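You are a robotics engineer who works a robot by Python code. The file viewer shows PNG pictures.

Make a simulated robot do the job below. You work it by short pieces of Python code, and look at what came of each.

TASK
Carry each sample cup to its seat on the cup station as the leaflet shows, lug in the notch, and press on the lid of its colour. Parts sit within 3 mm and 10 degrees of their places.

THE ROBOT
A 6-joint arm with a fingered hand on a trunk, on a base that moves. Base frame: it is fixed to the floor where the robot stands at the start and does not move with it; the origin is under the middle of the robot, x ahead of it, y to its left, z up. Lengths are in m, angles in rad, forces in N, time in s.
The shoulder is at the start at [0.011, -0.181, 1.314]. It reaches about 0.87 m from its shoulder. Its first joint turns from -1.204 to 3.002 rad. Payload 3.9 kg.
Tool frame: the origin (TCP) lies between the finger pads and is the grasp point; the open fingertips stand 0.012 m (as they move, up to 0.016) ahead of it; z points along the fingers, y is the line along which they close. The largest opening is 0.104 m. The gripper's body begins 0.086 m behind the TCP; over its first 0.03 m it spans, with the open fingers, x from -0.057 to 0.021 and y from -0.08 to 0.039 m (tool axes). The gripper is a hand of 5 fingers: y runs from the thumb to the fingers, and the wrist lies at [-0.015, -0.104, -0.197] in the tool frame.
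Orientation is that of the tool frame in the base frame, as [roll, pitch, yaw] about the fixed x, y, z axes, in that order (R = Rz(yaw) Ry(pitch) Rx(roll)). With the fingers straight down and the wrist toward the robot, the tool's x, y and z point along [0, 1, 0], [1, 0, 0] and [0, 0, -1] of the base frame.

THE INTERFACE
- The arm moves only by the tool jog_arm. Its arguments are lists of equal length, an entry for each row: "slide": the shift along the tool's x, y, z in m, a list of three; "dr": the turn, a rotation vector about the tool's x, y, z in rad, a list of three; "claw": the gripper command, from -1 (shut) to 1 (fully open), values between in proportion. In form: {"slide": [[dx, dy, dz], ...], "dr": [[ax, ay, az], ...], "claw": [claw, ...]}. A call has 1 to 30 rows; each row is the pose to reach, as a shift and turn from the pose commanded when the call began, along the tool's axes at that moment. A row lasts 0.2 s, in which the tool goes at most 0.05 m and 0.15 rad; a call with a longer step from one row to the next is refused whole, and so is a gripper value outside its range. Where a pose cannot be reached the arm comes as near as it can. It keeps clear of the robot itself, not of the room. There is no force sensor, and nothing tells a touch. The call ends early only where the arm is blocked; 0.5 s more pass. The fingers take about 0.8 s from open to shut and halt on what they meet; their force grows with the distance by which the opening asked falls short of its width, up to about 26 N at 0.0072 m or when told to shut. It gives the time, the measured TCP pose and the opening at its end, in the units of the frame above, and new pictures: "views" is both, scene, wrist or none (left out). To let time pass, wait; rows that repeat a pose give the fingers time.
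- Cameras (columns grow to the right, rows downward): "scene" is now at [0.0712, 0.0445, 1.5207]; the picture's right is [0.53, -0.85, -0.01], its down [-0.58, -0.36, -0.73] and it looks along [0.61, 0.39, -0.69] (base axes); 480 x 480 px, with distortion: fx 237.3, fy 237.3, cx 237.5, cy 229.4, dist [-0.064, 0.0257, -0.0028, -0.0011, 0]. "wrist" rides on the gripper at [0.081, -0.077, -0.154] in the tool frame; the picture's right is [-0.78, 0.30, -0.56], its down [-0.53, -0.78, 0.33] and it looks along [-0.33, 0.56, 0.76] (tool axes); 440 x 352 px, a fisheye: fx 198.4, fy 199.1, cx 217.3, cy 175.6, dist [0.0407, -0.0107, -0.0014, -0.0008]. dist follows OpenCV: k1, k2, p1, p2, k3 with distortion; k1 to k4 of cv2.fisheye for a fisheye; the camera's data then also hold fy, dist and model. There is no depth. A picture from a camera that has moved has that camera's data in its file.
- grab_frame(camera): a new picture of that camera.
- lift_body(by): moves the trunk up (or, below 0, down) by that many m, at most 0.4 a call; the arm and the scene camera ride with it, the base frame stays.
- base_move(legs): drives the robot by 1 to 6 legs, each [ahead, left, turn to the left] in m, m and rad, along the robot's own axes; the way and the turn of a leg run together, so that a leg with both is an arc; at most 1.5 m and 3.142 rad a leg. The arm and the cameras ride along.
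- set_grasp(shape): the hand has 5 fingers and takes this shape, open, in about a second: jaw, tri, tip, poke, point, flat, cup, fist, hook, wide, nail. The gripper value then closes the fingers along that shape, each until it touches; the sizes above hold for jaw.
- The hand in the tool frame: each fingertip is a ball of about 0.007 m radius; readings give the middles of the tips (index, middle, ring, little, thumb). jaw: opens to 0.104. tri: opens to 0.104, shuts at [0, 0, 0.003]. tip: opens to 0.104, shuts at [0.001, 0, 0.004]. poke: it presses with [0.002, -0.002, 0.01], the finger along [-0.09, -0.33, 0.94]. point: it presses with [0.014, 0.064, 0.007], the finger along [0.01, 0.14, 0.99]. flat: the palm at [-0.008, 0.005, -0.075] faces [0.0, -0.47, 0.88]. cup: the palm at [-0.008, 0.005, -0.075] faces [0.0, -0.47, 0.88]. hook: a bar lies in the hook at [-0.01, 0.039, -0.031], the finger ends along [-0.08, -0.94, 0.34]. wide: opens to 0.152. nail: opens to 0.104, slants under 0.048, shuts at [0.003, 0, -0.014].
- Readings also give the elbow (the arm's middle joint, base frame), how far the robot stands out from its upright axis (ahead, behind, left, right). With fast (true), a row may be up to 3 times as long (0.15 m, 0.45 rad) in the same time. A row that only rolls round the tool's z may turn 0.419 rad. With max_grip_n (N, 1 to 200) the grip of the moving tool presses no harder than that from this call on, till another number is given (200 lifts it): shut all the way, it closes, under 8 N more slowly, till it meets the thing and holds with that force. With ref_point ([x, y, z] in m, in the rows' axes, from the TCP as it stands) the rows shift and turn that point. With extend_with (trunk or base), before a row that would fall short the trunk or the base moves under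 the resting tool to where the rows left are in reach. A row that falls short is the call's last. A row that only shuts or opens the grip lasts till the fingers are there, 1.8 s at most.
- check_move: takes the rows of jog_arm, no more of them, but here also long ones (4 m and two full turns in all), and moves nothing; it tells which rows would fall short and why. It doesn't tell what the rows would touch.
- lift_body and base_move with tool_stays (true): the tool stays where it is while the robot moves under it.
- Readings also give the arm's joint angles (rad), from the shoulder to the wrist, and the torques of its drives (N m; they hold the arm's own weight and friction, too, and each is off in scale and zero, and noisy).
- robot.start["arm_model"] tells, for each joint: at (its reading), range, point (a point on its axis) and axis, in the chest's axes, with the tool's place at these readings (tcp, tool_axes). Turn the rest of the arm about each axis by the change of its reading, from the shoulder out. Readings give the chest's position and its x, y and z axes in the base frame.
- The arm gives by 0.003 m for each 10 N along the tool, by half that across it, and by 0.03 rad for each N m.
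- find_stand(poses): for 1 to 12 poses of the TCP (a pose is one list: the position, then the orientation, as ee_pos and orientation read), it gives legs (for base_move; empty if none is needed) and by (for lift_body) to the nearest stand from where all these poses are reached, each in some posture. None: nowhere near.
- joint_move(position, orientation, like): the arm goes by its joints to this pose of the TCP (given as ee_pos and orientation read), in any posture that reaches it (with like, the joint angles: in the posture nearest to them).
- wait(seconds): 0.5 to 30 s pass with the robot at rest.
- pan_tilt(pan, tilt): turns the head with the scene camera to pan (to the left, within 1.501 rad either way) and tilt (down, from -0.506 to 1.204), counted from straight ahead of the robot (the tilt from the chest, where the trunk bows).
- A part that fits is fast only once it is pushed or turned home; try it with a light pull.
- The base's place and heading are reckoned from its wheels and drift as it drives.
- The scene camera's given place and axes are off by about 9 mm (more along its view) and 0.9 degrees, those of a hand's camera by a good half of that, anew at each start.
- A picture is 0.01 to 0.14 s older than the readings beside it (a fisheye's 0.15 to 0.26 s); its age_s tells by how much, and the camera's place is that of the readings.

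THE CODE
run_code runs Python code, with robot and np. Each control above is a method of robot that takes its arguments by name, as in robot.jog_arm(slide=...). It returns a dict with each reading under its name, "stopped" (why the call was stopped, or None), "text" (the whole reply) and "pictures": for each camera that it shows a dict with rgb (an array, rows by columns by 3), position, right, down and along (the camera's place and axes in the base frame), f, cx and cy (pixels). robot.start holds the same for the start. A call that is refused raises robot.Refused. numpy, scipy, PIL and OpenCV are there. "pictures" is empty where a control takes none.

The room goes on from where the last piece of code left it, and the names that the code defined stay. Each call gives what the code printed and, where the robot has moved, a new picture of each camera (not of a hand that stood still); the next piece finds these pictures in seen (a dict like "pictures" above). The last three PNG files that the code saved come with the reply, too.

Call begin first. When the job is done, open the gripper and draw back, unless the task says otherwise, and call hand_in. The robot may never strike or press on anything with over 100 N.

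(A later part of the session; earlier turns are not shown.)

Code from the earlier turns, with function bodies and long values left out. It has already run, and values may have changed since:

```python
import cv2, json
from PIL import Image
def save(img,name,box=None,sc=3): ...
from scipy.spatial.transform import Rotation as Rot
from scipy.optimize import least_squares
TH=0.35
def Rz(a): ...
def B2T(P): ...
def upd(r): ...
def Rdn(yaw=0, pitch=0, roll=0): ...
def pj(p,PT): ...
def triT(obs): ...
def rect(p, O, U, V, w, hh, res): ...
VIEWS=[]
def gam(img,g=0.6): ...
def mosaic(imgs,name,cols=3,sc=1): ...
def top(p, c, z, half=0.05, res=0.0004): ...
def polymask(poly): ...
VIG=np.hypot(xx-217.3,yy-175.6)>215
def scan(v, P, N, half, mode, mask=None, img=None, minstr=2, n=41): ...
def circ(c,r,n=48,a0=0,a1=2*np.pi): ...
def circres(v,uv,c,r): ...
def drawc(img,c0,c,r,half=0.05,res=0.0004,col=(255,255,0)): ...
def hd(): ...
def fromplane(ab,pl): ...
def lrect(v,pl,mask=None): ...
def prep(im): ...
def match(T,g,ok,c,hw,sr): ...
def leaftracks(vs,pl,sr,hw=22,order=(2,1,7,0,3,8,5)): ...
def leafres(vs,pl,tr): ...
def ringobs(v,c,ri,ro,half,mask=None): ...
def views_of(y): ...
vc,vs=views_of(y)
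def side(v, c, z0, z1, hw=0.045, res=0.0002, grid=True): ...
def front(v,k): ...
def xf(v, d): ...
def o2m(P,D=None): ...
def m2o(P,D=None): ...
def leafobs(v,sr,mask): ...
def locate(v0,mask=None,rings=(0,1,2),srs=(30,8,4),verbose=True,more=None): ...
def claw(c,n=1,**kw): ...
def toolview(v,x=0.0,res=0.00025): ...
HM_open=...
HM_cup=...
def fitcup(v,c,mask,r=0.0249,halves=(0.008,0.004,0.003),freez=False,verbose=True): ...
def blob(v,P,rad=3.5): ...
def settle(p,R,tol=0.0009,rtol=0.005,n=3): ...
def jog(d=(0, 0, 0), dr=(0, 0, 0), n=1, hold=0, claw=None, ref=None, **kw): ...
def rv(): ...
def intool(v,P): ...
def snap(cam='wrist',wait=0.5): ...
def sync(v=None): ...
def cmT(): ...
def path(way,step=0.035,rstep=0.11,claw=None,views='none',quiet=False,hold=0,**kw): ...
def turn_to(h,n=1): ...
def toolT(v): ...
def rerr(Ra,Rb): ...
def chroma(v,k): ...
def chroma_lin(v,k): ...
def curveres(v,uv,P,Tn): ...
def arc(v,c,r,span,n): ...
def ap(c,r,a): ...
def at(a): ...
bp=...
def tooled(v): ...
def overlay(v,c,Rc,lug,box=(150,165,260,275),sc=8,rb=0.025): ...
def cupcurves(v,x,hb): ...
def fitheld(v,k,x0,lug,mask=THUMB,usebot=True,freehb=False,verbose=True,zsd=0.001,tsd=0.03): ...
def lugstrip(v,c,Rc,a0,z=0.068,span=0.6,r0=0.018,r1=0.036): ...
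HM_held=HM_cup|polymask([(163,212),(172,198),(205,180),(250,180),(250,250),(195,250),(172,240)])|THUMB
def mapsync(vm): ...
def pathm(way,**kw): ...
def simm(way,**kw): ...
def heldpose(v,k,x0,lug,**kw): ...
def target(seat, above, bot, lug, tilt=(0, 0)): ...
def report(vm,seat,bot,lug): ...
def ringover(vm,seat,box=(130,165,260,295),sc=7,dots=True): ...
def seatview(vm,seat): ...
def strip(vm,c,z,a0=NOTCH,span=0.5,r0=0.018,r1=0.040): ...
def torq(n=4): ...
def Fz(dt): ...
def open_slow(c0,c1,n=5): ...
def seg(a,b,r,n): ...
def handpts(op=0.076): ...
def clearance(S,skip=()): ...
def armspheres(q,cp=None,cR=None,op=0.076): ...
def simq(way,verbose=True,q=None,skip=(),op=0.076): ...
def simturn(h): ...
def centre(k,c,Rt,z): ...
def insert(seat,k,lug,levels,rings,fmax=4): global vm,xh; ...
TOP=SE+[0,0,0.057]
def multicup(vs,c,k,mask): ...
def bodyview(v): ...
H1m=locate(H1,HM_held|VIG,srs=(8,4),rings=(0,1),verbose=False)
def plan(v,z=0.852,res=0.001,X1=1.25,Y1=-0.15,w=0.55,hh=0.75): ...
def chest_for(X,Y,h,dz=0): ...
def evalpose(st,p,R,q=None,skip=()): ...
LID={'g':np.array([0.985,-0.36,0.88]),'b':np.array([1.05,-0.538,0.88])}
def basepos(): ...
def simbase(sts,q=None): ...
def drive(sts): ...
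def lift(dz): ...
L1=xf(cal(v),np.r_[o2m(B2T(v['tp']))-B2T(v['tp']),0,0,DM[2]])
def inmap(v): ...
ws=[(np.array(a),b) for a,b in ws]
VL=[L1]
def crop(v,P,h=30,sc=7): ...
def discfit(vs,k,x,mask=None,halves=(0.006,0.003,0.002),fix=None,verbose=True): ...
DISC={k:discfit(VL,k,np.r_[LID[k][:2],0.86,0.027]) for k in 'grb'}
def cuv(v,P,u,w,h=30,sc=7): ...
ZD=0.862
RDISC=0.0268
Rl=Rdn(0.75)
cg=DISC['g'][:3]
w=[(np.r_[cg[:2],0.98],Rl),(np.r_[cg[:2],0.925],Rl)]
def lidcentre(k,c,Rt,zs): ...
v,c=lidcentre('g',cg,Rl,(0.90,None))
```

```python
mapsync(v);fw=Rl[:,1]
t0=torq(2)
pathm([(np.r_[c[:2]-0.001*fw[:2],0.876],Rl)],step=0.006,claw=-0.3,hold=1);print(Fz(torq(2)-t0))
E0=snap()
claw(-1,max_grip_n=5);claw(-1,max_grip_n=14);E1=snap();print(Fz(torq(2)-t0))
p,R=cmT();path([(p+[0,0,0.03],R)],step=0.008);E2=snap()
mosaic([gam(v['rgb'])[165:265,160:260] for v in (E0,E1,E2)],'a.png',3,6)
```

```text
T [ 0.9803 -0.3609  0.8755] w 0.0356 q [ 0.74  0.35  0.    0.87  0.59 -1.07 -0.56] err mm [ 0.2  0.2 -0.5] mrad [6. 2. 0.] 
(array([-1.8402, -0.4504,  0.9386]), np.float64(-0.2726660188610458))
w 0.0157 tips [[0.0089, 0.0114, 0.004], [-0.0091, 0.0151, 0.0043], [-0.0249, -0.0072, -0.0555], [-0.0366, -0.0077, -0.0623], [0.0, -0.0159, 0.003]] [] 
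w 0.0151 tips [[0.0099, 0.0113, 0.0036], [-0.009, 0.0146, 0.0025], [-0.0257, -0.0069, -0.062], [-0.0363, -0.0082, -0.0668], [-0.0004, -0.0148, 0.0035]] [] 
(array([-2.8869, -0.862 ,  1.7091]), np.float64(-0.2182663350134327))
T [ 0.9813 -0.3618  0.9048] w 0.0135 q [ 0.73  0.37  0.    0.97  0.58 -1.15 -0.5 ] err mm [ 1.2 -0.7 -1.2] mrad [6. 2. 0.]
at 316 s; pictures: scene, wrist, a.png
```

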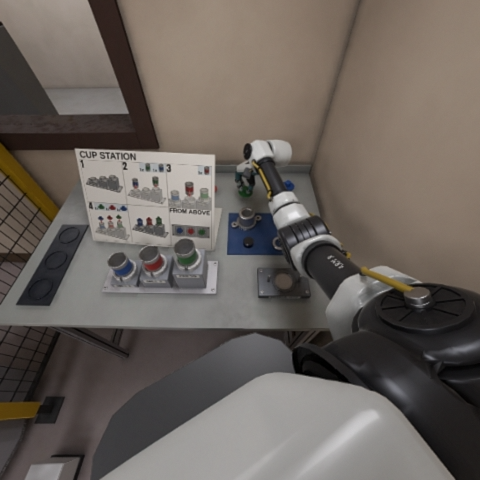

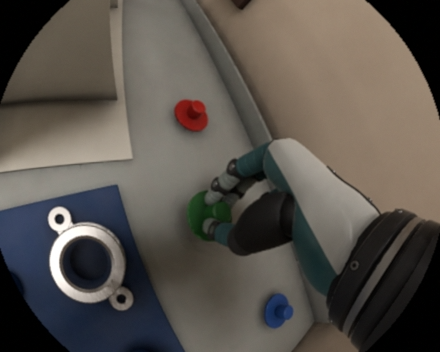

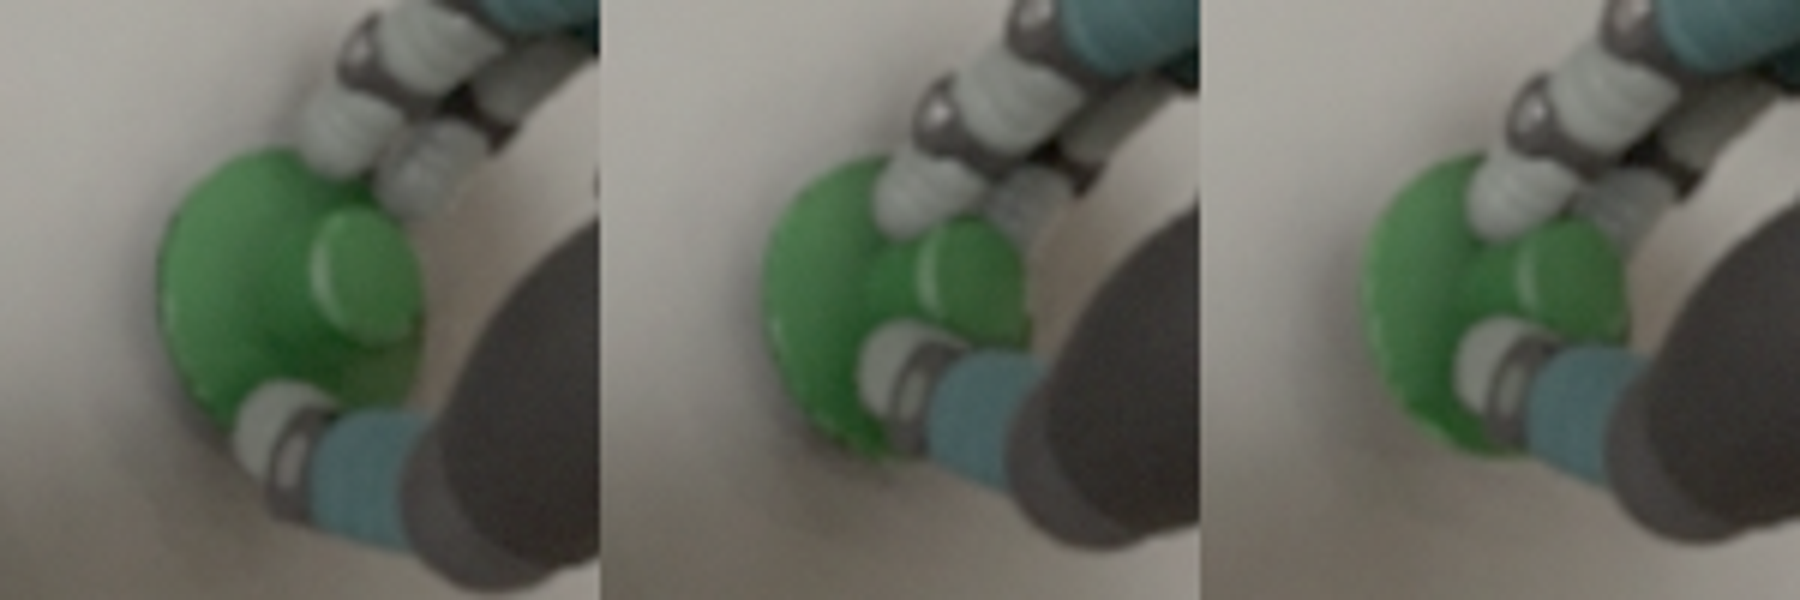

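```python
HM_lid=polymask([(203,195),(210,180),(218,165),(240,143),(280,133),(310,145),(385,205),(440,200),(440,352),(335,352),(322,298),(290,250),(240,258),(212,243),(200,235),(200,218),(212,215),(228,221),(236,207),(250,198),(232,206),(222,200),(208,206)])
def lidheld(v,k,z0=0.014,verbose=True):
    tv=tooled(v);x=discfit([tv],k,[0,0,-z0,RDISC],mask=HM_lid,fix=True,halves=(0.005,0.003,0.002),verbose=False)
    P,N=circ(x[:3],x[3],48);uv,ii=scan(tv,P,N,0.002,'down',mask=HM_lid,img=chroma_lin(tv,k),minstr=10)
    if verbose: print('lid in hand',np.round(x*1000,1),len(ii),'rms',round(np.sqrt(np.mean(circres(tv,uv,x[:3],x[3])**2)),2))
    return x[:3]
def lidover(v,x,box=(170,175,250,255),sc=8):
    tv=tooled(v);im=np.array(Image.fromarray(gam(v['rgb'])).crop(box).resize(((box[2]-box[0])*sc,(box[3]-box[1])*sc),Image.BICUBIC));a=np.linspace(0,2*np.pi,40)
    for z,r_ in[(0,RDISC),(0.019,0.01),(0.001,0.01)]:
        for u in pj(tv,ap(x+[0,0,z],r_,a)): cv2.circle(im,(int((u[0]+.5-box[0])*sc),int((u[1]+.5-box[1])*sc)),1,(255,255,0),-1)
    return im
xs_=[lidheld(v,'g') for v in (E0,E1,E2)]
mosaic([lidover(v,x_) for v,x_ in zip((E0,E1,E2),xs_)],'a.png',3,0.9)
TRAV=([0.83,-0.30,1.2],Rdn(0.5,0.4))
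w=[(np.array([0.98,-0.37,1.0]),Rl),(np.array([0.93,-0.39,1.15]),Rdn(0.6,0.2)),(np.array(TRAV[0]),TRAV[1])];simm(w);pathm(w,step=0.03)
assert simbase([(0.11,-0.31,0.49,0),(0.11,-0.31,0.22,0),(0.11,0.05,0.22,0)])>0.04
drive([(0.11,-0.31,0.22),(0.11,0.05,0.22)])
v=snap();vm=locate(v,HM_held|VIG,rings=(),srs=(40,10,4));DM=vm['D'];print(DM,basepos());lidheld(v,'g')
```

```text
lid in hand [ -0.4  -0.7 -14.   26.8] 20 rms 0.18
lid in hand [ -1.   -1.7 -14.   26.8] 23 rms 0.22
lid in hand [ -1.1  -1.3 -14.   26.8] 23 rms 0.26
q [ 0.58  0.23  0.    2.24  0.21 -1.75  0.14] worst 0.0 margin 0.26 j2min 0.23 dq 0.13 elbow [ 0.56 -0.44  1.06] near {'hub': 0.021, 'wallR': 0.019}
T [ 0.8304 -0.3032  1.2001] w 0.0136 q [ 0.58  0.24  0.    2.24  0.22 -1.75  0.15] err mm [ 0.1 -2.2  0.1] mrad [4. 1. 0.] 
base near {'wallR': 0.063}
drive None [] (array([ 0.1137, -0.3099,  0.    ]), np.float64(0.23307577357194983)) tcp [ 0.6775 -0.454   1.2007]
drive None [] (array([0.1139, 0.0426, 0.    ]), np.float64(0.23507577357194984)) tcp [ 0.6809 -0.0924  1.2007]
locate: leaf 42 ring 0 med 0.07 d [-2.5 -4.7  0.7  0.4 -0.2 -9.5] sd [0.7 0.8 0.5 1.7 1.9 2.5] toolmap [ 0.6779 -0.0983  1.2006]
[-0.0016  0.0018 -0.0095] (array([0.1141, 0.0444, 0.    ]), np.float64(0.22254698413923749))
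lid in hand [ -0.9  -2.6 -14.   26.8] 20 rms 0.39
at 325 s; pictures: scene, wrist, a.png
```

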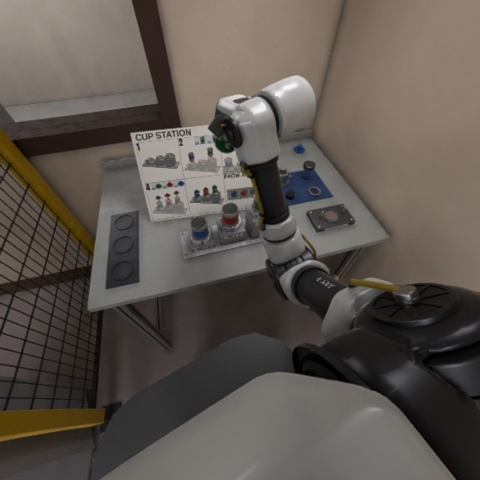

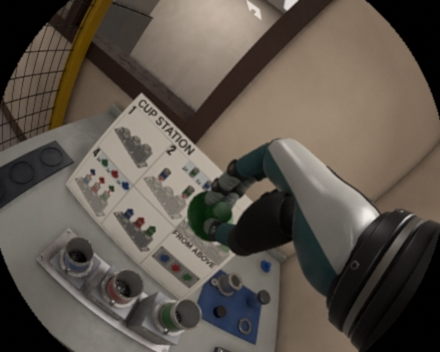

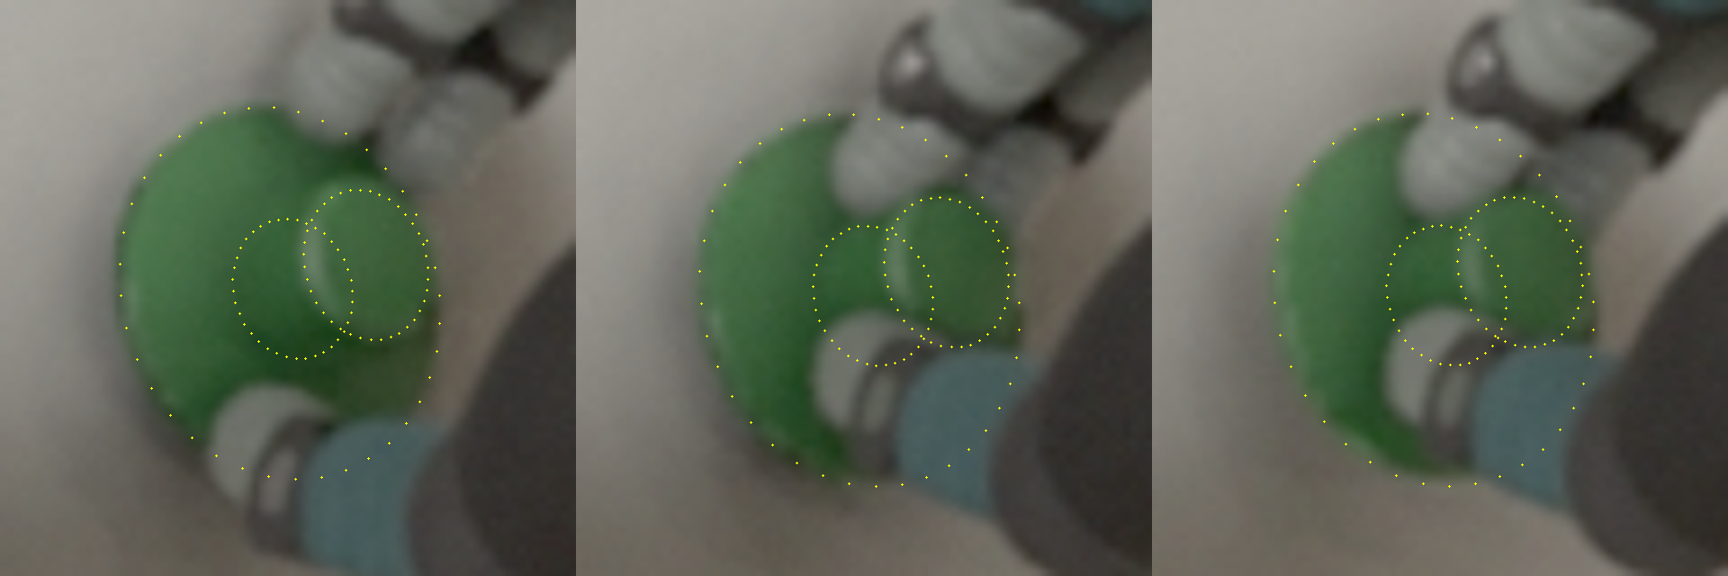

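```python
mapsync(vm)
r=upd(robot.pan_tilt(pan=-0.35,tilt=0.45));cpos=B2T(r['pictures']['scene']['position']);print(cpos)
def edgeon(p,az):
    d=cpos-np.array(p);d/=np.linalg.norm(d)
    z=np.array([0,0,-1.]);z=z-d*(z@d);z/=np.linalg.norm(z)
    # camera direction lies at angle az in the tool's xy plane
    e1=d;e2=np.cross(z,e1);x=np.cos(az)*e1-np.sin(az)*e2;y_=np.cross(z,x);return np.stack([x,y_,z],1)
for p in ([0.55,-0.05,1.38],[0.58,-0.1,1.3],[0.6,0.0,1.3],[0.6,-0.05,1.22]):
    for az in (0,-0.8,-1.57):
        R=edgeon(p,az);print(p,az,end=' ');simq([(np.array(p),R)])
```

```text
[0.2112 0.0278 1.5505]
[0.55, -0.05, 1.38] 0 q [ 1.34  0.47  0.    1.64  1.92 -2.01  0.43] worst 0.1101 margin 0.0 j2min 0.33 dq 0.18 elbow [ 0.49 -0.2   1.28] near {}
[0.55, -0.05, 1.38] -0.8 q [ 1.44  0.4   0.    1.8   1.65 -2.01  1.07] worst 0.217 margin 0.0 j2min 0.26 dq 0.2 elbow [ 0.49 -0.18  1.31] near {}
[0.55, -0.05, 1.38] -1.57 q [ 1.67 -0.16  0.    1.48 -0.59 -2.01  0.02] worst 0.3217 margin 0.0 j2min -0.16 dq 0.18 elbow [ 0.47 -0.    1.38] near {}
[0.58, -0.1, 1.3] 0 q [ 1.1   0.64  0.    1.62  1.89 -2.01  0.26] worst 0.0706 margin 0.0 j2min 0.37 dq 0.22 elbow [ 0.46 -0.26  1.22] near {}
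[0.58, -0.1, 1.3] -0.8 q [ 1.17  0.56  0.    1.84  1.54 -2.01  0.91] worst 0.1619 margin 0.0 j2min 0.3 dq 0.15 elbow [ 0.47 -0.24  1.23] near {}
[0.58, -0.1, 1.3] -1.57 q [ 1.47  0.03  0.    1.63 -0.3  -2.01  0.24] worst 0.3398 margin 0.0 j2min 0.03 dq 0.13 elbow [ 0.49 -0.06  1.31] near {}
[0.6, 0.0, 1.3] 0 q [ 1.27  0.27  0.    1.37  1.66 -2.01  0.11] worst 0.1312 margin 0.0 j2min 0.27 dq 0.16 elbow [ 0.49 -0.14  1.25] near {}
[0.6, 0.0, 1.3] -0.8 q [ 1.29  0.19  0.    1.64  1.22 -2.01  0.65] worst 0.2027 margin 0.0 j2min 0.19 dq 0.12 elbow [ 0.49 -0.12  1.25] near {}
[0.6, 0.0, 1.3] -1.57 q [ 1.43 -0.17  0.    1.45 -0.19 -2.01  0.29] worst 0.2672 margin 0.0 j2min -0.17 dq 0.14 elbow [0.47 0.   1.3 ] near {}
[0.6, -0.05, 1.22] 0 q [ 1.02  0.44  0.    1.46  1.73 -2.01  0.08] worst 0.0905 margin 0.0 j2min 0.34 dq 0.19 elbow [ 0.46 -0.2   1.18] near {}
[0.6, -0.05, 1.22] -0.8 q [ 1.03  0.36  0.    1.73  1.31 -2.01  0.68] worst 0.1577 margin 0.0 j2min 0.27 dq 0.11 elbow [ 0.47 -0.18  1.18] near {}
[0.6, -0.05, 1.22] -1.57 q [ 1.24 -0.    0.    1.62  0.05 -2.01  0.48] worst 0.2975 margin 0.0 j2min -0.02 dq 0.12 elbow [ 0.48 -0.05  1.23] near {}
at 326 s; pictures: scene, wrist
```

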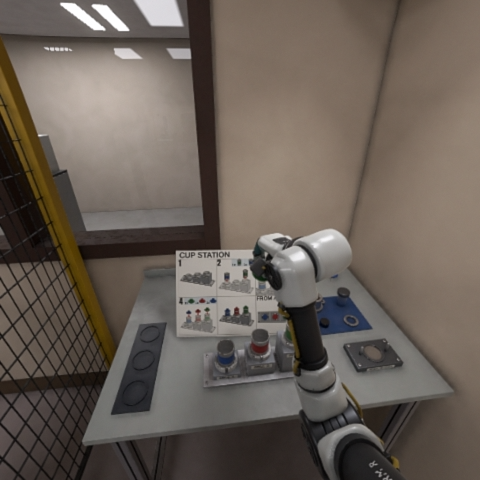

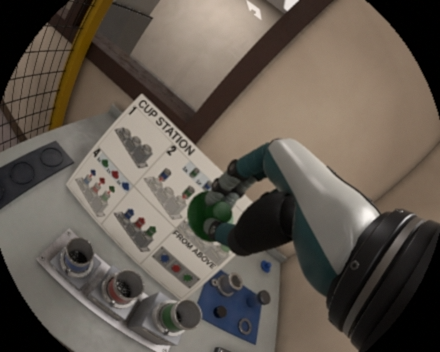

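```python
def edgeon2(p,az,spin):
    d=cpos-np.array(p);d/=np.linalg.norm(d);return Rot.from_rotvec(d*spin).as_matrix()@edgeon(p,az)
for az in (0,-0.7,-1.3):
  for p in ([0.55,0.0,1.36],[0.58,0.0,1.3]):
    for spin in (-0.6,-1.0,-1.4,-1.8):
        R=edgeon2(p,az,spin);q,wst,mm=simq([(np.array(p),R)],False)
        if wst<2e-3 and mm>0.05: print(p,az,spin,end=' ');simq([(np.array(p),R)])
```

```text
[0.55, 0.0, 1.36] 0 -0.6 q [ 0.93  0.7   0.    1.95  2.   -1.55  0.24] worst 0.0 margin 0.22 j2min 0.35 dq 0.21 elbow [ 0.43 -0.28  1.19] near {}
[0.55, 0.0, 1.36] 0 -1.0 q [ 0.58  1.05  0.    2.15  2.23 -0.82 -0.  ] worst 0.0 margin 0.17 j2min 0.36 dq 0.2 elbow [ 0.34 -0.38  1.19] near {}
[0.55, 0.0, 1.36] 0 -1.4 q [-0.33  2.    0.    2.36  1.45  0.96  0.73] worst 0.0011 margin 0.11 j2min 0.36 dq 0.45 elbow [ 0.31 -0.4   1.44] near {}
[0.58, 0.0, 1.3] 0 -0.6 q [ 0.82  0.65  0.    1.85  1.96 -1.58  0.13] worst 0.0 margin 0.25 j2min 0.35 dq 0.2 elbow [ 0.42 -0.27  1.16] near {}
[0.58, 0.0, 1.3] 0 -1.0 q [ 0.5   0.92  0.    2.04  2.18 -0.92 -0.07] worst 0.0 margin 0.2 j2min 0.36 dq 0.19 elbow [ 0.35 -0.36  1.15] near {}
[0.58, 0.0, 1.3] 0 -1.4 q [ 0.23  1.08  0.    2.11  2.8  -0.42 -0.71] worst 0.0 margin 0.07 j2min 0.36 dq 0.78 elbow [ 0.3  -0.4   1.17] near {}
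[0.55, 0.0, 1.36] -0.7 -0.6 q [ 0.99  0.64  0.    2.14  1.65 -1.8   1.02] worst 0.0 margin 0.09 j2min 0.31 dq 0.17 elbow [ 0.44 -0.26  1.19] near {}
[0.55, 0.0, 1.36] -0.7 -1.0 q [ 0.59  1.09  0.    2.36  1.65 -0.96  1.13] worst 0.0 margin 0.15 j2min 0.32 dq 0.16 elbow [ 0.34 -0.39  1.21] near {}
[0.58, 0.0, 1.3] -0.7 -0.6 q [ 0.85  0.61  0.    2.06  1.59 -1.77  0.9 ] worst 0.0 margin 0.13 j2min 0.3 dq 0.15 elbow [ 0.43 -0.26  1.16] near {}
[0.58, 0.0, 1.3] -0.7 -1.0 q [ 0.48  0.96  0.    2.27  1.61 -1.01  1.01] worst 0.0 margin 0.22 j2min 0.32 dq 0.16 elbow [ 0.34 -0.37  1.16] near {}
[0.58, 0.0, 1.3] -0.7 -1.4 q [ 0.1   1.02  0.    2.43  1.08 -0.44  1.43] worst 0.0 margin 0.08 j2min 0.33 dq 0.15 elbow [ 0.28 -0.39  1.14] near {}
at 326 s; pictures: none, as the robot has not moved
```

```python
def edgeview(v,az,res=0.00015):
    Rt=Rz(-TH)@v['tR'];p=B2T(v['tp']);u=Rt@np.array([np.sin(az),-np.cos(az),0])
    im=gam(rect(v,p-0.055*u-0.04*Rt[:,2],u,Rt[:,2],0.11,0.09,res),0.6).copy()
    for zz in (0,0.01,0.02,0.03): im[int((zz+0.04)/res),::12]=(255,255,0)
    return im
ims=[];EV=[]
for az,spin in ((0,-0.8),(-0.9,-0.9)):
    w=[(np.array([0.57,0.0,1.32]),edgeon2([0.57,0.0,1.32],az,spin))];q,wst,mm=simq(w)
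    assert wst<2e-3
    path(w,rstep=0.09);v=snap('scene');EV.append(v);ims.append(edgeview(v,az))
mosaic(ims,'a.png',2,1)
```

```text
q [ 0.69  0.82  0.    1.99  2.06 -1.23  0.09] worst 0.0 margin 0.22 j2min 0.36 dq 0.21 elbow [ 0.38 -0.32  1.16] near {}
T [0.5696 0.0002 1.3201] w 0.0137 q [ 0.7   0.8   0.    2.01  2.04 -1.24  0.11] err mm [-0.4  0.2  0.1] mrad [-3. -0. -2.] 
q [ 0.69  0.83  0.    2.27  1.54 -1.4   1.25] worst 0.0 margin 0.24 j2min 0.83 dq 0.12 elbow [ 0.38 -0.33  1.16] near {}
T [0.57   0.0003 1.3188] w 0.0145 q [ 0.7   0.81  0.    2.29  1.52 -1.42  1.27] err mm [-0.   0.3 -1.2] mrad [-0. -5.  1.]
at 334 s; pictures: scene, wrist, a.png
```

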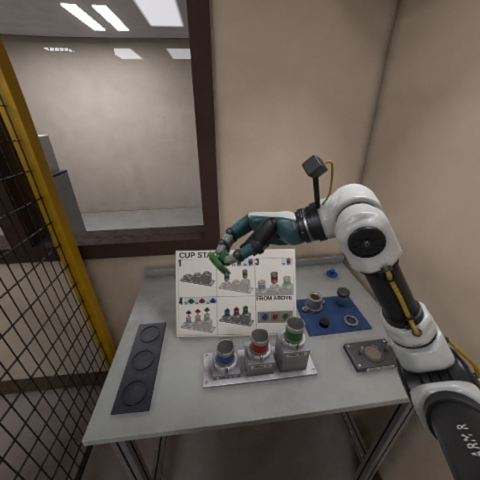

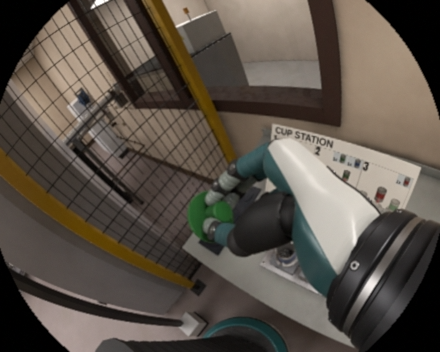

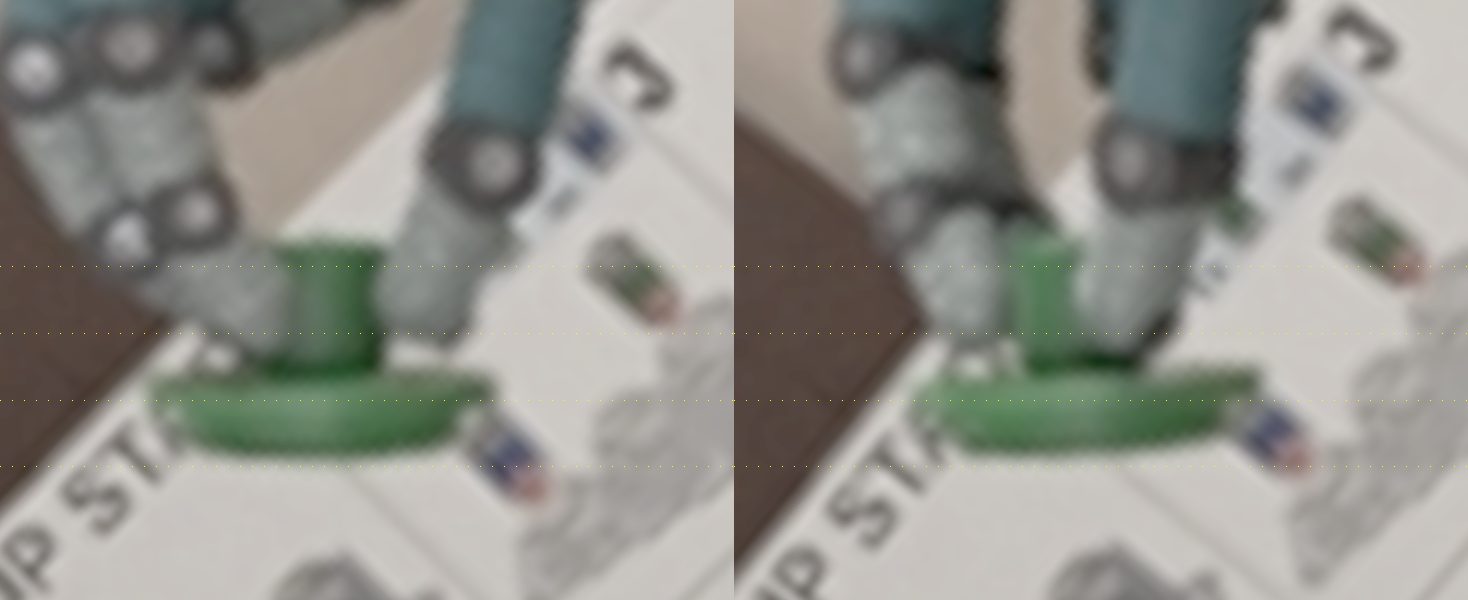

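```python
def edgetilt(v,az,k,res=0.0003):
    Rt=Rz(-TH)@v['tR'];p=B2T(v['tp']);u=Rt@np.array([np.sin(az),-np.cos(az),0])
    im=rect(v,p-0.055*u+0.005*Rt[:,2],u,Rt[:,2],0.11,0.035,res).astype(float)
    i='rgb'.index(k);o=[j for j in range(3) if j!=i];ch=(im[...,i]-im[...,o].mean(2))/(im.mean(2)+10);ch-=np.median(ch);ch=np.clip(ch/np.percentile(ch,90),0,1);ch[ch<0.3]=0
    X,Z=np.meshgrid(np.arange(ch.shape[1])*res-0.055,np.arange(ch.shape[0])*res+0.005)
    m=ch*(Z>0.013);xc=(m*X).sum()/m.sum();m=m*(np.abs(X-xc)<0.028);xc=(m*X).sum()/m.sum()
    m=ch*(np.abs(X-xc)>0.0115)*(np.abs(X-xc)<0.024)*(Z>0.010)
    L=m*(X<xc);Rr_=m*(X>xc);f=lambda w:np.array([(w*X).sum(),(w*Z).sum()])/w.sum();a,b=f(L),f(Rr_)
    return np.degrees((b[1]-a[1])/(b[0]-a[0])),xc,(a[1]+b[1])/2
print([np.round(edgetilt(v,az,'g'),4) for v,az in zip(EV,(0,-0.9))])
upd(robot.pan_tilt(pan=-0.5,tilt=0.85))
YL=0.8
w=[(np.array([0.64,-0.1,1.16]),Rdn(0.7,0.2)),(np.r_[TOP[2][:2],TOP[2][2]+0.06],Rdn(YL))];q,wst,mm=simm(w,op=0.02);assert wst<2e-3
pathm(w,step=0.03,hold=1)
v=snap();vm=locate(v,HM_held|VIG,rings=(),srs=(10,4));DM=vm['D'];xl=lidheld(v,'g')
def cupover(vm,i,box=(140,165,260,285),sc=7):
    im=np.array(Image.fromarray(gam(vm['rgb'],0.7)).crop(box).resize(((box[2]-box[0])*sc,(box[3]-box[1])*sc),Image.BICUBIC))
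    for u in pj(vm,ap(TOP[i],0.0249,np.linspace(0,2*np.pi,50))): cv2.circle(im,(int((u[0]+.5-box[0])*sc),int((u[1]+.5-box[1])*sc)),1,(255,255,0),-1)
    return im
mosaic([cupover(vm,2),lidover(v,xl,sc=10)],'a.png',2,1)
```

```text
[array([-0.2633, -0.0071,  0.0215]), array([-0.7071, -0.0034,  0.0212])]
q [ 0.38  0.87  0.    1.96  1.17 -1.53 -0.18] worst 0.0 margin 0.25 j2min 0.65 dq 0.12 elbow [ 0.33 -0.35  1.13] near {'green': 0.045}
T [ 0.6548 -0.1897  1.082 ] w 0.0134 q [ 0.37  0.87  0.    1.98  1.16 -1.54 -0.16] err mm [-0.7 -0.1 -0.3] mrad [ 1. -5. -5.] 
locate: leaf 37 ring 0 med 0.06 d [-3.4 -2.8  0.5  0.7 -0.2 -7.1] sd [1.  0.7 0.6 1.5 1.8 3. ] toolmap [ 0.6519 -0.193   1.082 ]
lid in hand [ -1.   -2.6 -14.   26.8] 21 rms 0.41
at 340 s; pictures: scene, wrist, a.png
```

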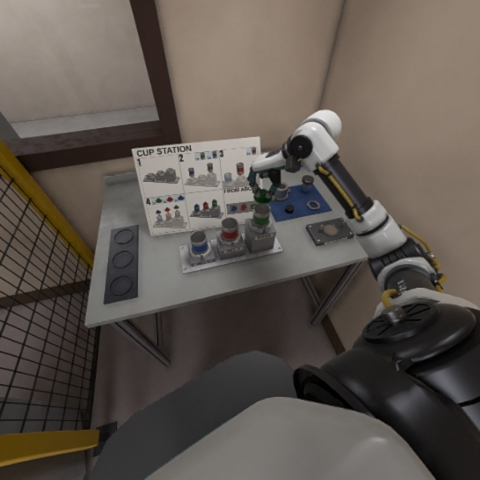

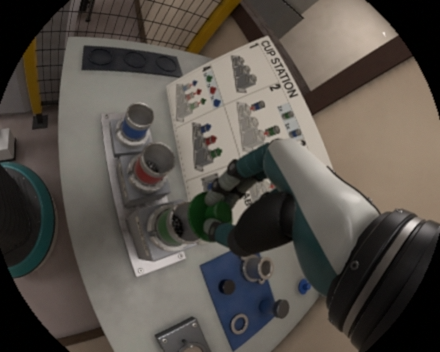

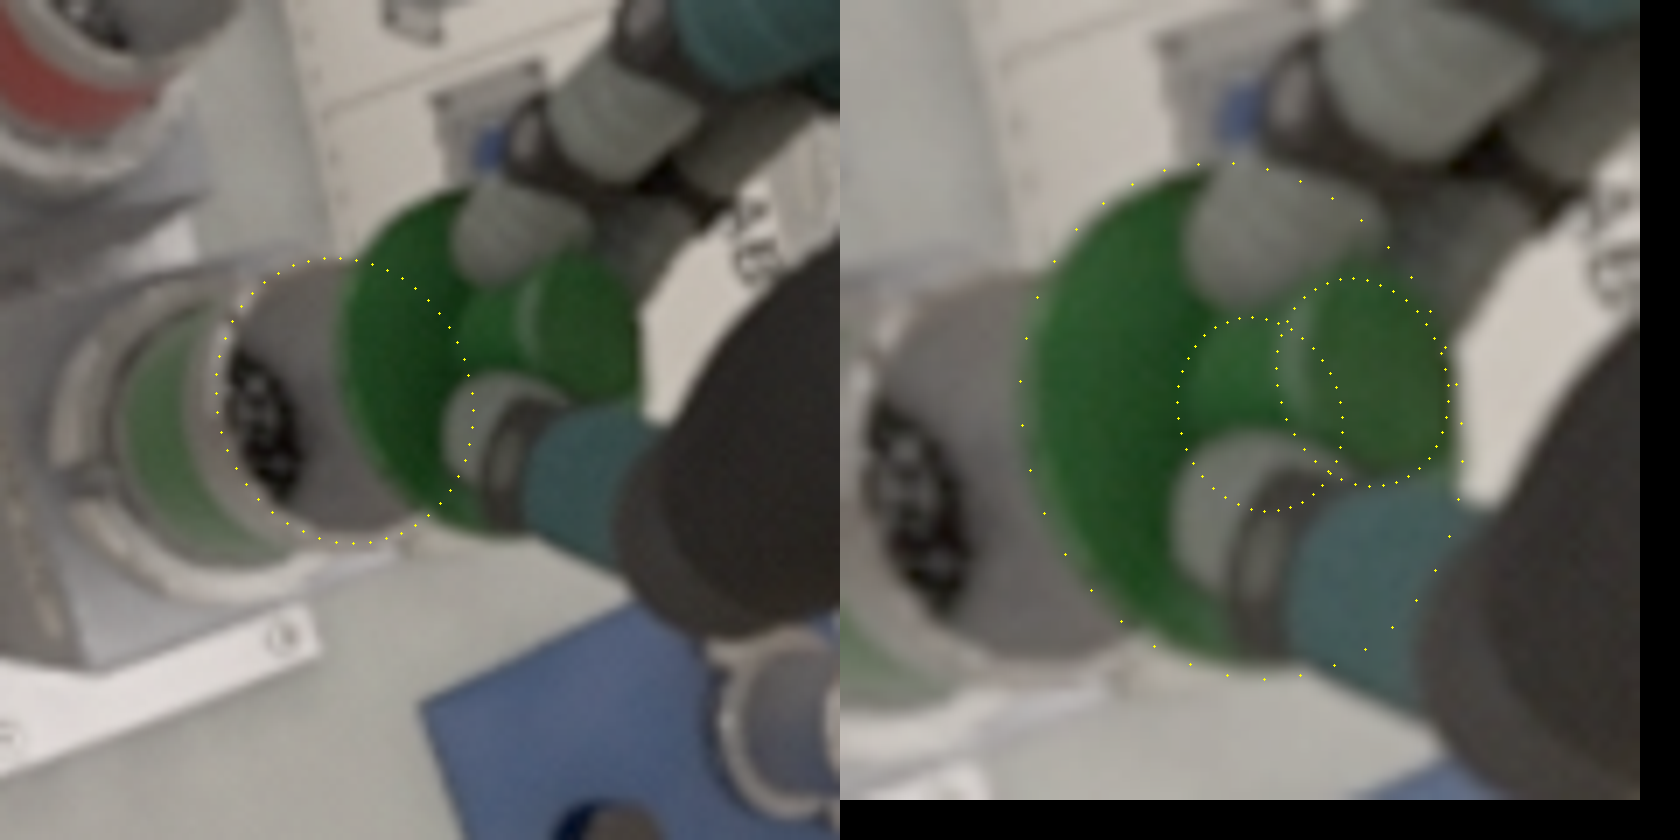

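```python
def knobxy(tips):
    T_=np.array(tips)[[0,1,4],:2];A=2*(T_[1:]-T_[0]);b=(T_[1:]**2).sum(1)-(T_[0]**2).sum();c=np.linalg.solve(A,b);return c[::-1],np.linalg.norm(T_[0]-c)
print([np.round(knobxy(u['tips'])[0]*1000,1) for u in VIEWS[-6:]])
lo=np.array([0.0005,-0.0019,0])
def lidt(i,h,yaw,lo): return TOP[i]+[0,0,h]-Rz(yaw)@lo,Rdn(yaw)
mapsync(vm);pathm([lidt(2,0.030,YL,lo)],step=0.01,hold=1)
v=snap();vm=locate(v,HM_held|VIG,rings=(),srs=(6,4));DM=vm['D'];mapsync(vm);xl=lidheld(v,'g')
print('off',np.round((toolT(vm)[0]-lidt(2,0,YL,lo)[0])*1000,1))
ims=[cupover(vm,2,sc=5)]
pathm([lidt(2,0.028,YL,lo)],step=0.01,hold=1,quiet=True);t0=torq(3)
def press(i,k,yaw,lo,levels,fmax):
    global vm
    for h_ in levels:
        pathm([lidt(i,h_,yaw,lo)],step=0.002,hold=1,quiet=True)
        v=snap();vm=locate(v,HM_held|VIG,rings=(),srs=(5,4),verbose=False);F=Fz(torq(2)-t0)
        print('cmd',h_,'tool-target',np.round((toolT(vm)[0]-lidt(i,0,yaw,lo)[0])*1000,1),'F',np.round(F[0],1),round(F[1],1),'w',v['w'],'tipz',v['tips'][[0,1,4],2],end=' ');lidheld(v,k)
        ims.append(cupover(vm,i,sc=5))
        if F[1]>fmax: break
press(2,'g',YL,lo,(0.024,0.022,0.020,0.018,0.016),5)
mosaic(ims,'a.png',3,1)
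```

```text
[array([ 0.3, -3.3]), array([ 0.6, -2.4]), array([ 0.7, -2.1]), array([ 0.4, -2.2]), array([ 0.5, -2.2]), array([ 0.3, -3.4])]
T [ 0.6523 -0.19    1.0528] w 0.0146 q [ 0.32  0.84  0.    1.96  1.12 -1.51 -0.2 ] err mm [-1.5  0.3  0.5] mrad [-3.  7. -2.] 
locate: leaf 40 ring 0 med 0.05 d [-3.  -2.7 -0.2  0.5  0.4 -8.1] sd [1.  0.6 0.5 1.4 1.7 3. ] toolmap [ 0.6508 -0.1931  1.0531]
lid in hand [ -1.5  -2.7 -14.   26.8] 19 rms 0.5
off [ 0.3 -0.1 30.8]
cmd 0.024 tool-target [-0.4  0.8 24.3] F [ 1.2  0.9 -0.7] -0.2 w 0.0137 tipz [0.0039 0.0035 0.0034] lid in hand [ -1.5  -2.6 -14.   26.8] 21 rms 0.37
cmd 0.022 tool-target [-0.2  1.  21.3] F [ 1.9  1.  -1. ] -0.2 w 0.0137 tipz [0.0039 0.0035 0.0034] lid in hand [ -1.5  -2.6 -14.   26.8] 21 rms 0.32
cmd 0.02 tool-target [-0.   0.8 19.4] F [ 1.8  0.9 -0.8] -0.0 w 0.0137 tipz [0.0039 0.0035 0.0034] lid in hand [ -1.5  -2.7 -14.   26.8] 21 rms 0.39
cmd 0.018 tool-target [-1.4  1.1 19. ] F [0.1 1.1 2.3] 2.4 w 0.0136 tipz [0.0039 0.0032 0.0034] lid in hand [ -1.1  -2.5 -14.   26.8] 21 rms 0.4
cmd 0.016 tool-target [-1.2  1.  18.5] F [1.8 0.6 4.3] 5.0 w 0.0137 tipz [0.004  0.0032 0.0034] lid in hand [ -1.2  -2.9 -14.   26.8] 19 rms 0.31
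at 356 s; pictures: scene, wrist, a.png
```

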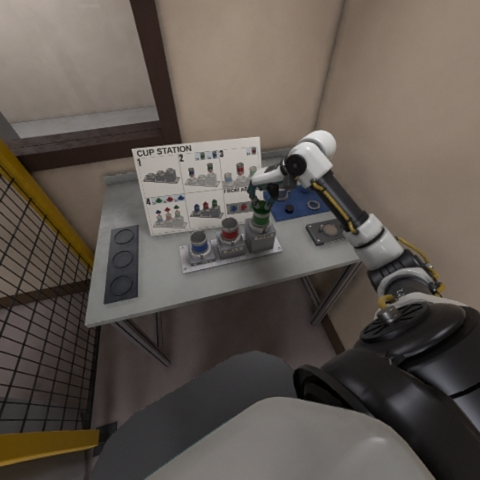

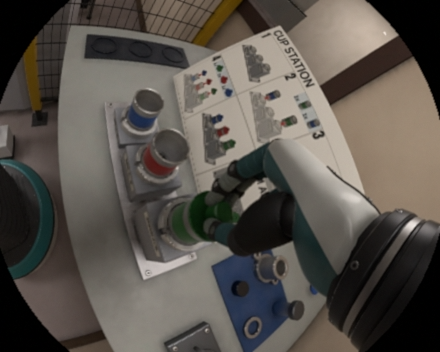

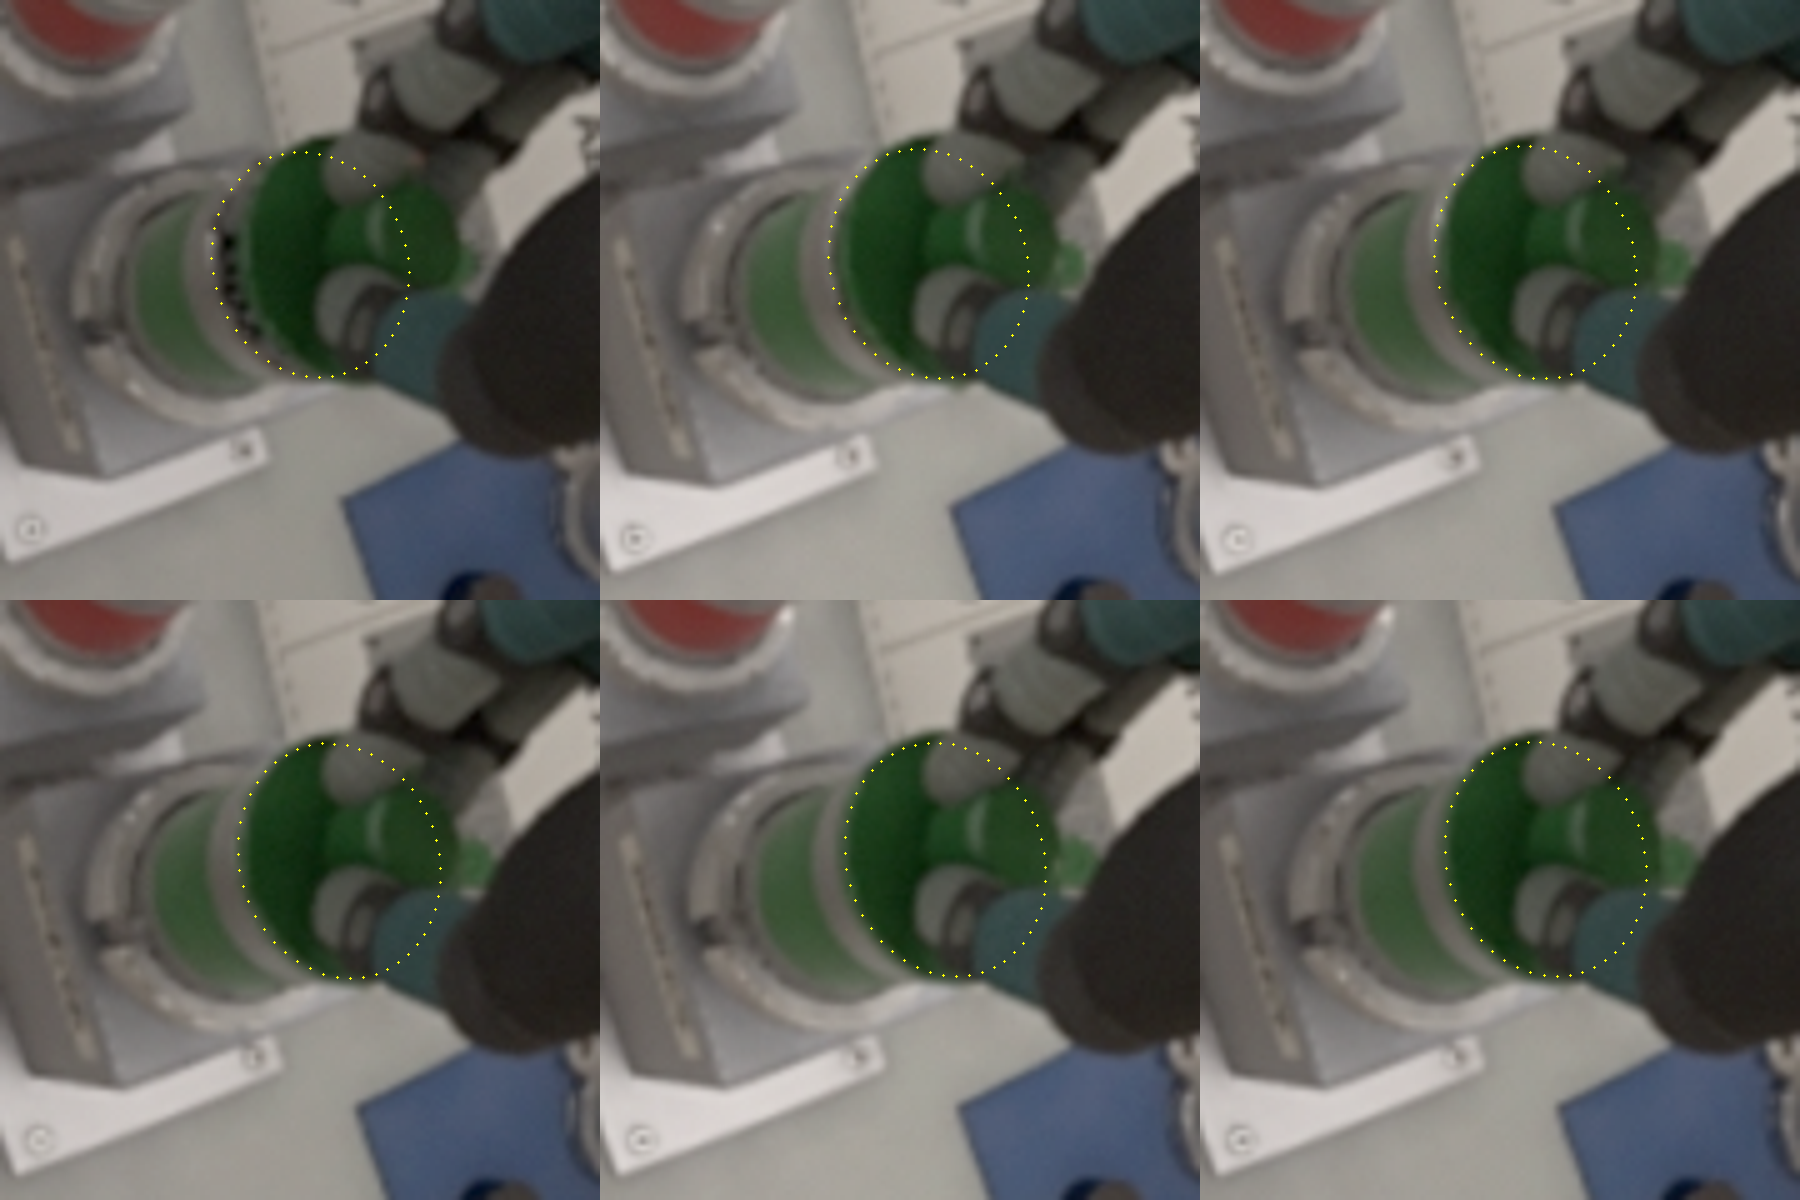

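```python
claw(-1,max_grip_n=22);ims=[]
press(2,'g',YL,lo,(0.014,0.012,0.010,0.008,0.006,0.004),19)
mosaic(ims,'a.png',3,1)
```

```text
w 0.0131 tips [[0.0089, 0.0092, 0.0033], [-0.0097, 0.0152, 0.0035], [-0.0252, -0.0042, -0.0667], [-0.0372, -0.0051, -0.0714], [0.0002, -0.0129, 0.0027]] [] 
cmd 0.014 tool-target [-1.6  1.  17.7] F [-0.9  0.5  8.3] 8.0 w 0.0131 tipz [0.0033 0.0035 0.0027] lid in hand [ -0.6  -3.4 -14.   26.8] 17 rms 0.22
cmd 0.012 tool-target [-1.4  1.4 17.7] F [-2.4 -1.6 10.5] 9.3 w 0.0132 tipz [0.0033 0.0021 0.0027] lid in hand [ -0.8  -3.8 -14.   26.8] 20 rms 0.27
cmd 0.01 tool-target [-1.4  1.4 17.6] F [-2.9  0.  13.9] 12.6 w 0.0128 tipz [0.0033 0.0021 0.0027] lid in hand [ -0.6  -3.8 -14.   26.8] 17 rms 0.24
cmd 0.008 tool-target [-1.6  1.6 17.3] F [-2.  -0.7 18.1] 17.2 w 0.0133 tipz [0.0033 0.0031 0.0027] lid in hand [ -0.4  -4.1 -14.   26.8] 17 rms 0.3
cmd 0.006 tool-target [-1.8  1.7 16.8] F [-2.8 -1.6 21.9] 20.6 w 0.0133 tipz [0.0033 0.0036 0.0027] lid in hand [ -0.   -4.3 -14.   26.8] 16 rms 0.24
at 367 s; pictures: scene, wrist, a.png
```

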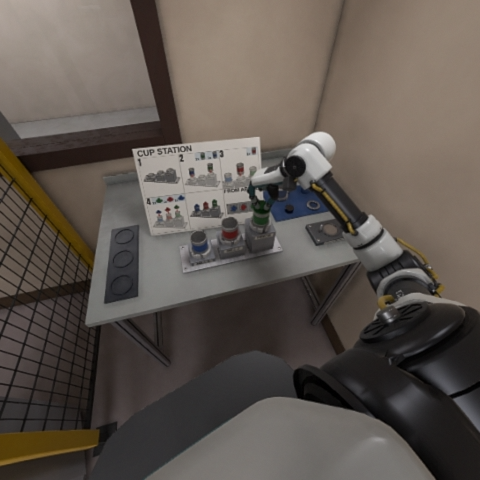

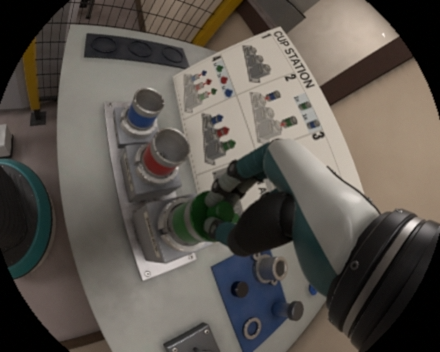

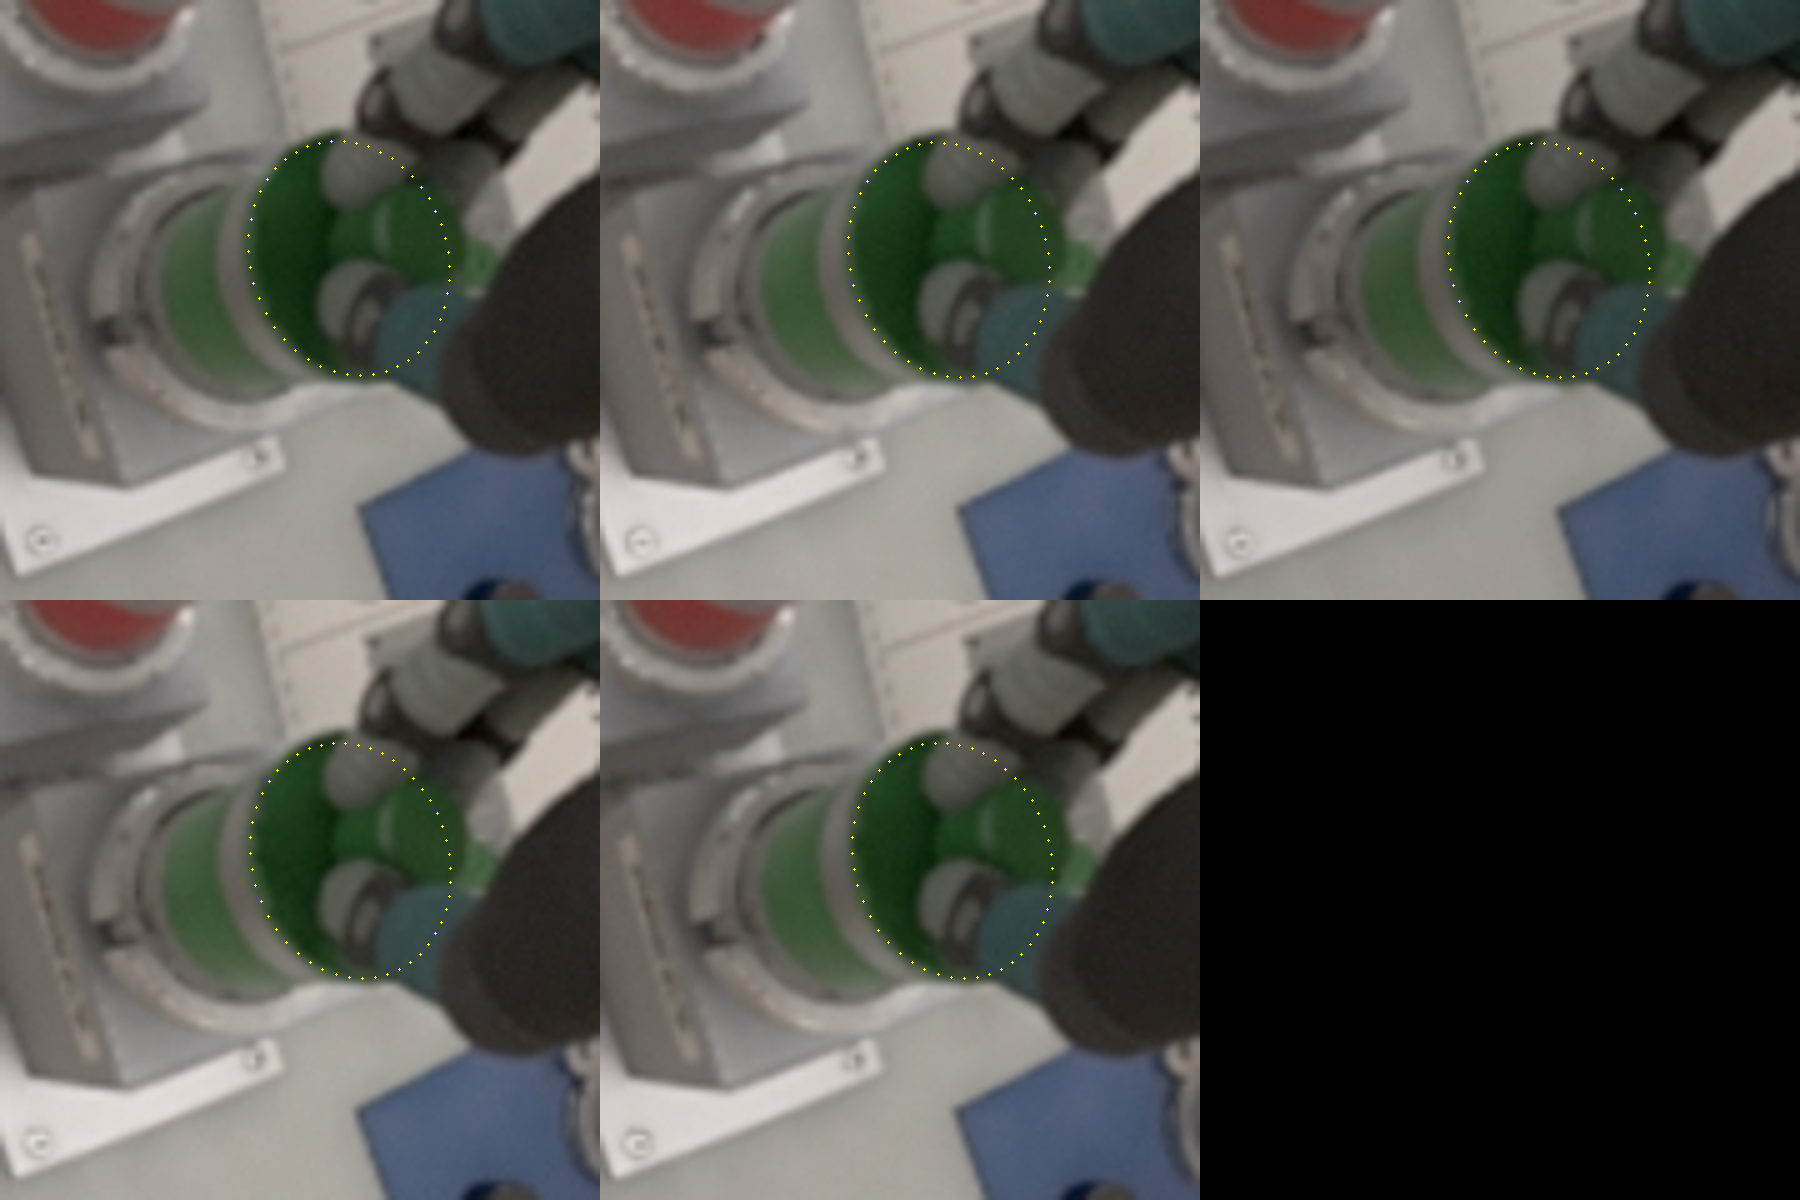

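```python
def bandz(vm,i,k):
    # height shift of the cup's colour band
    c=TOP[i];a=arc(vm,c,0,0.9,19);im=chroma_lin(vm,k);o=[]
    P=ap(c-[0,0,bp[2]],bp[0],a);uv,ii=scan(vm,P,np.tile([0,0,1.],(len(P),1)),0.009,'up',img=im,minstr=4,mask=VIG)
    return least_squares(lambda z:curveres(vm,uv,P[ii]+[0,0,z[0]],at(a[ii])),[0.],loss='soft_l1',f_scale=0.3,x_scale=0.001).x[0]
ims=[]
for h_ in (0.012,0.0185,0.021,0.024):
    pathm([lidt(2,h_,YL,lo)],step=0.003,hold=1,quiet=True)
    v=snap();vm=locate(v,HM_held|VIG,rings=(),srs=(5,4),verbose=False);F=Fz(torq(2)-t0)
    print('cmd',h_,'tool-target',np.round((toolT(vm)[0]-lidt(2,0,YL,lo)[0])*1000,1),'F',np.round(F[0],1),round(F[1],1),'band',round(bandz(vm,2,'g')*1000,1))
    ims.append(cupover(vm,2,sc=7))
mosaic(ims[1::2],'a.png',2,1)
```

```text
cmd 0.012 tool-target [-1.5  1.3 17.2] F [-1.2 -0.4 12.7] 12.1 band 3.5
cmd 0.0185 tool-target [-1.4  1.2 18.4] F [0.7 0.5 1. ] 1.3 band 3.7
cmd 0.021 tool-target [-0.4  1.1 20.2] F [ 2.3  0.9 -3. ] -2.1 band 4.7
cmd 0.024 tool-target [-0.2  0.3 22.6] F [ 1.  -0.2 -2. ] -1.6 band 6.2
at 377 s; pictures: scene, wrist, a.png
```

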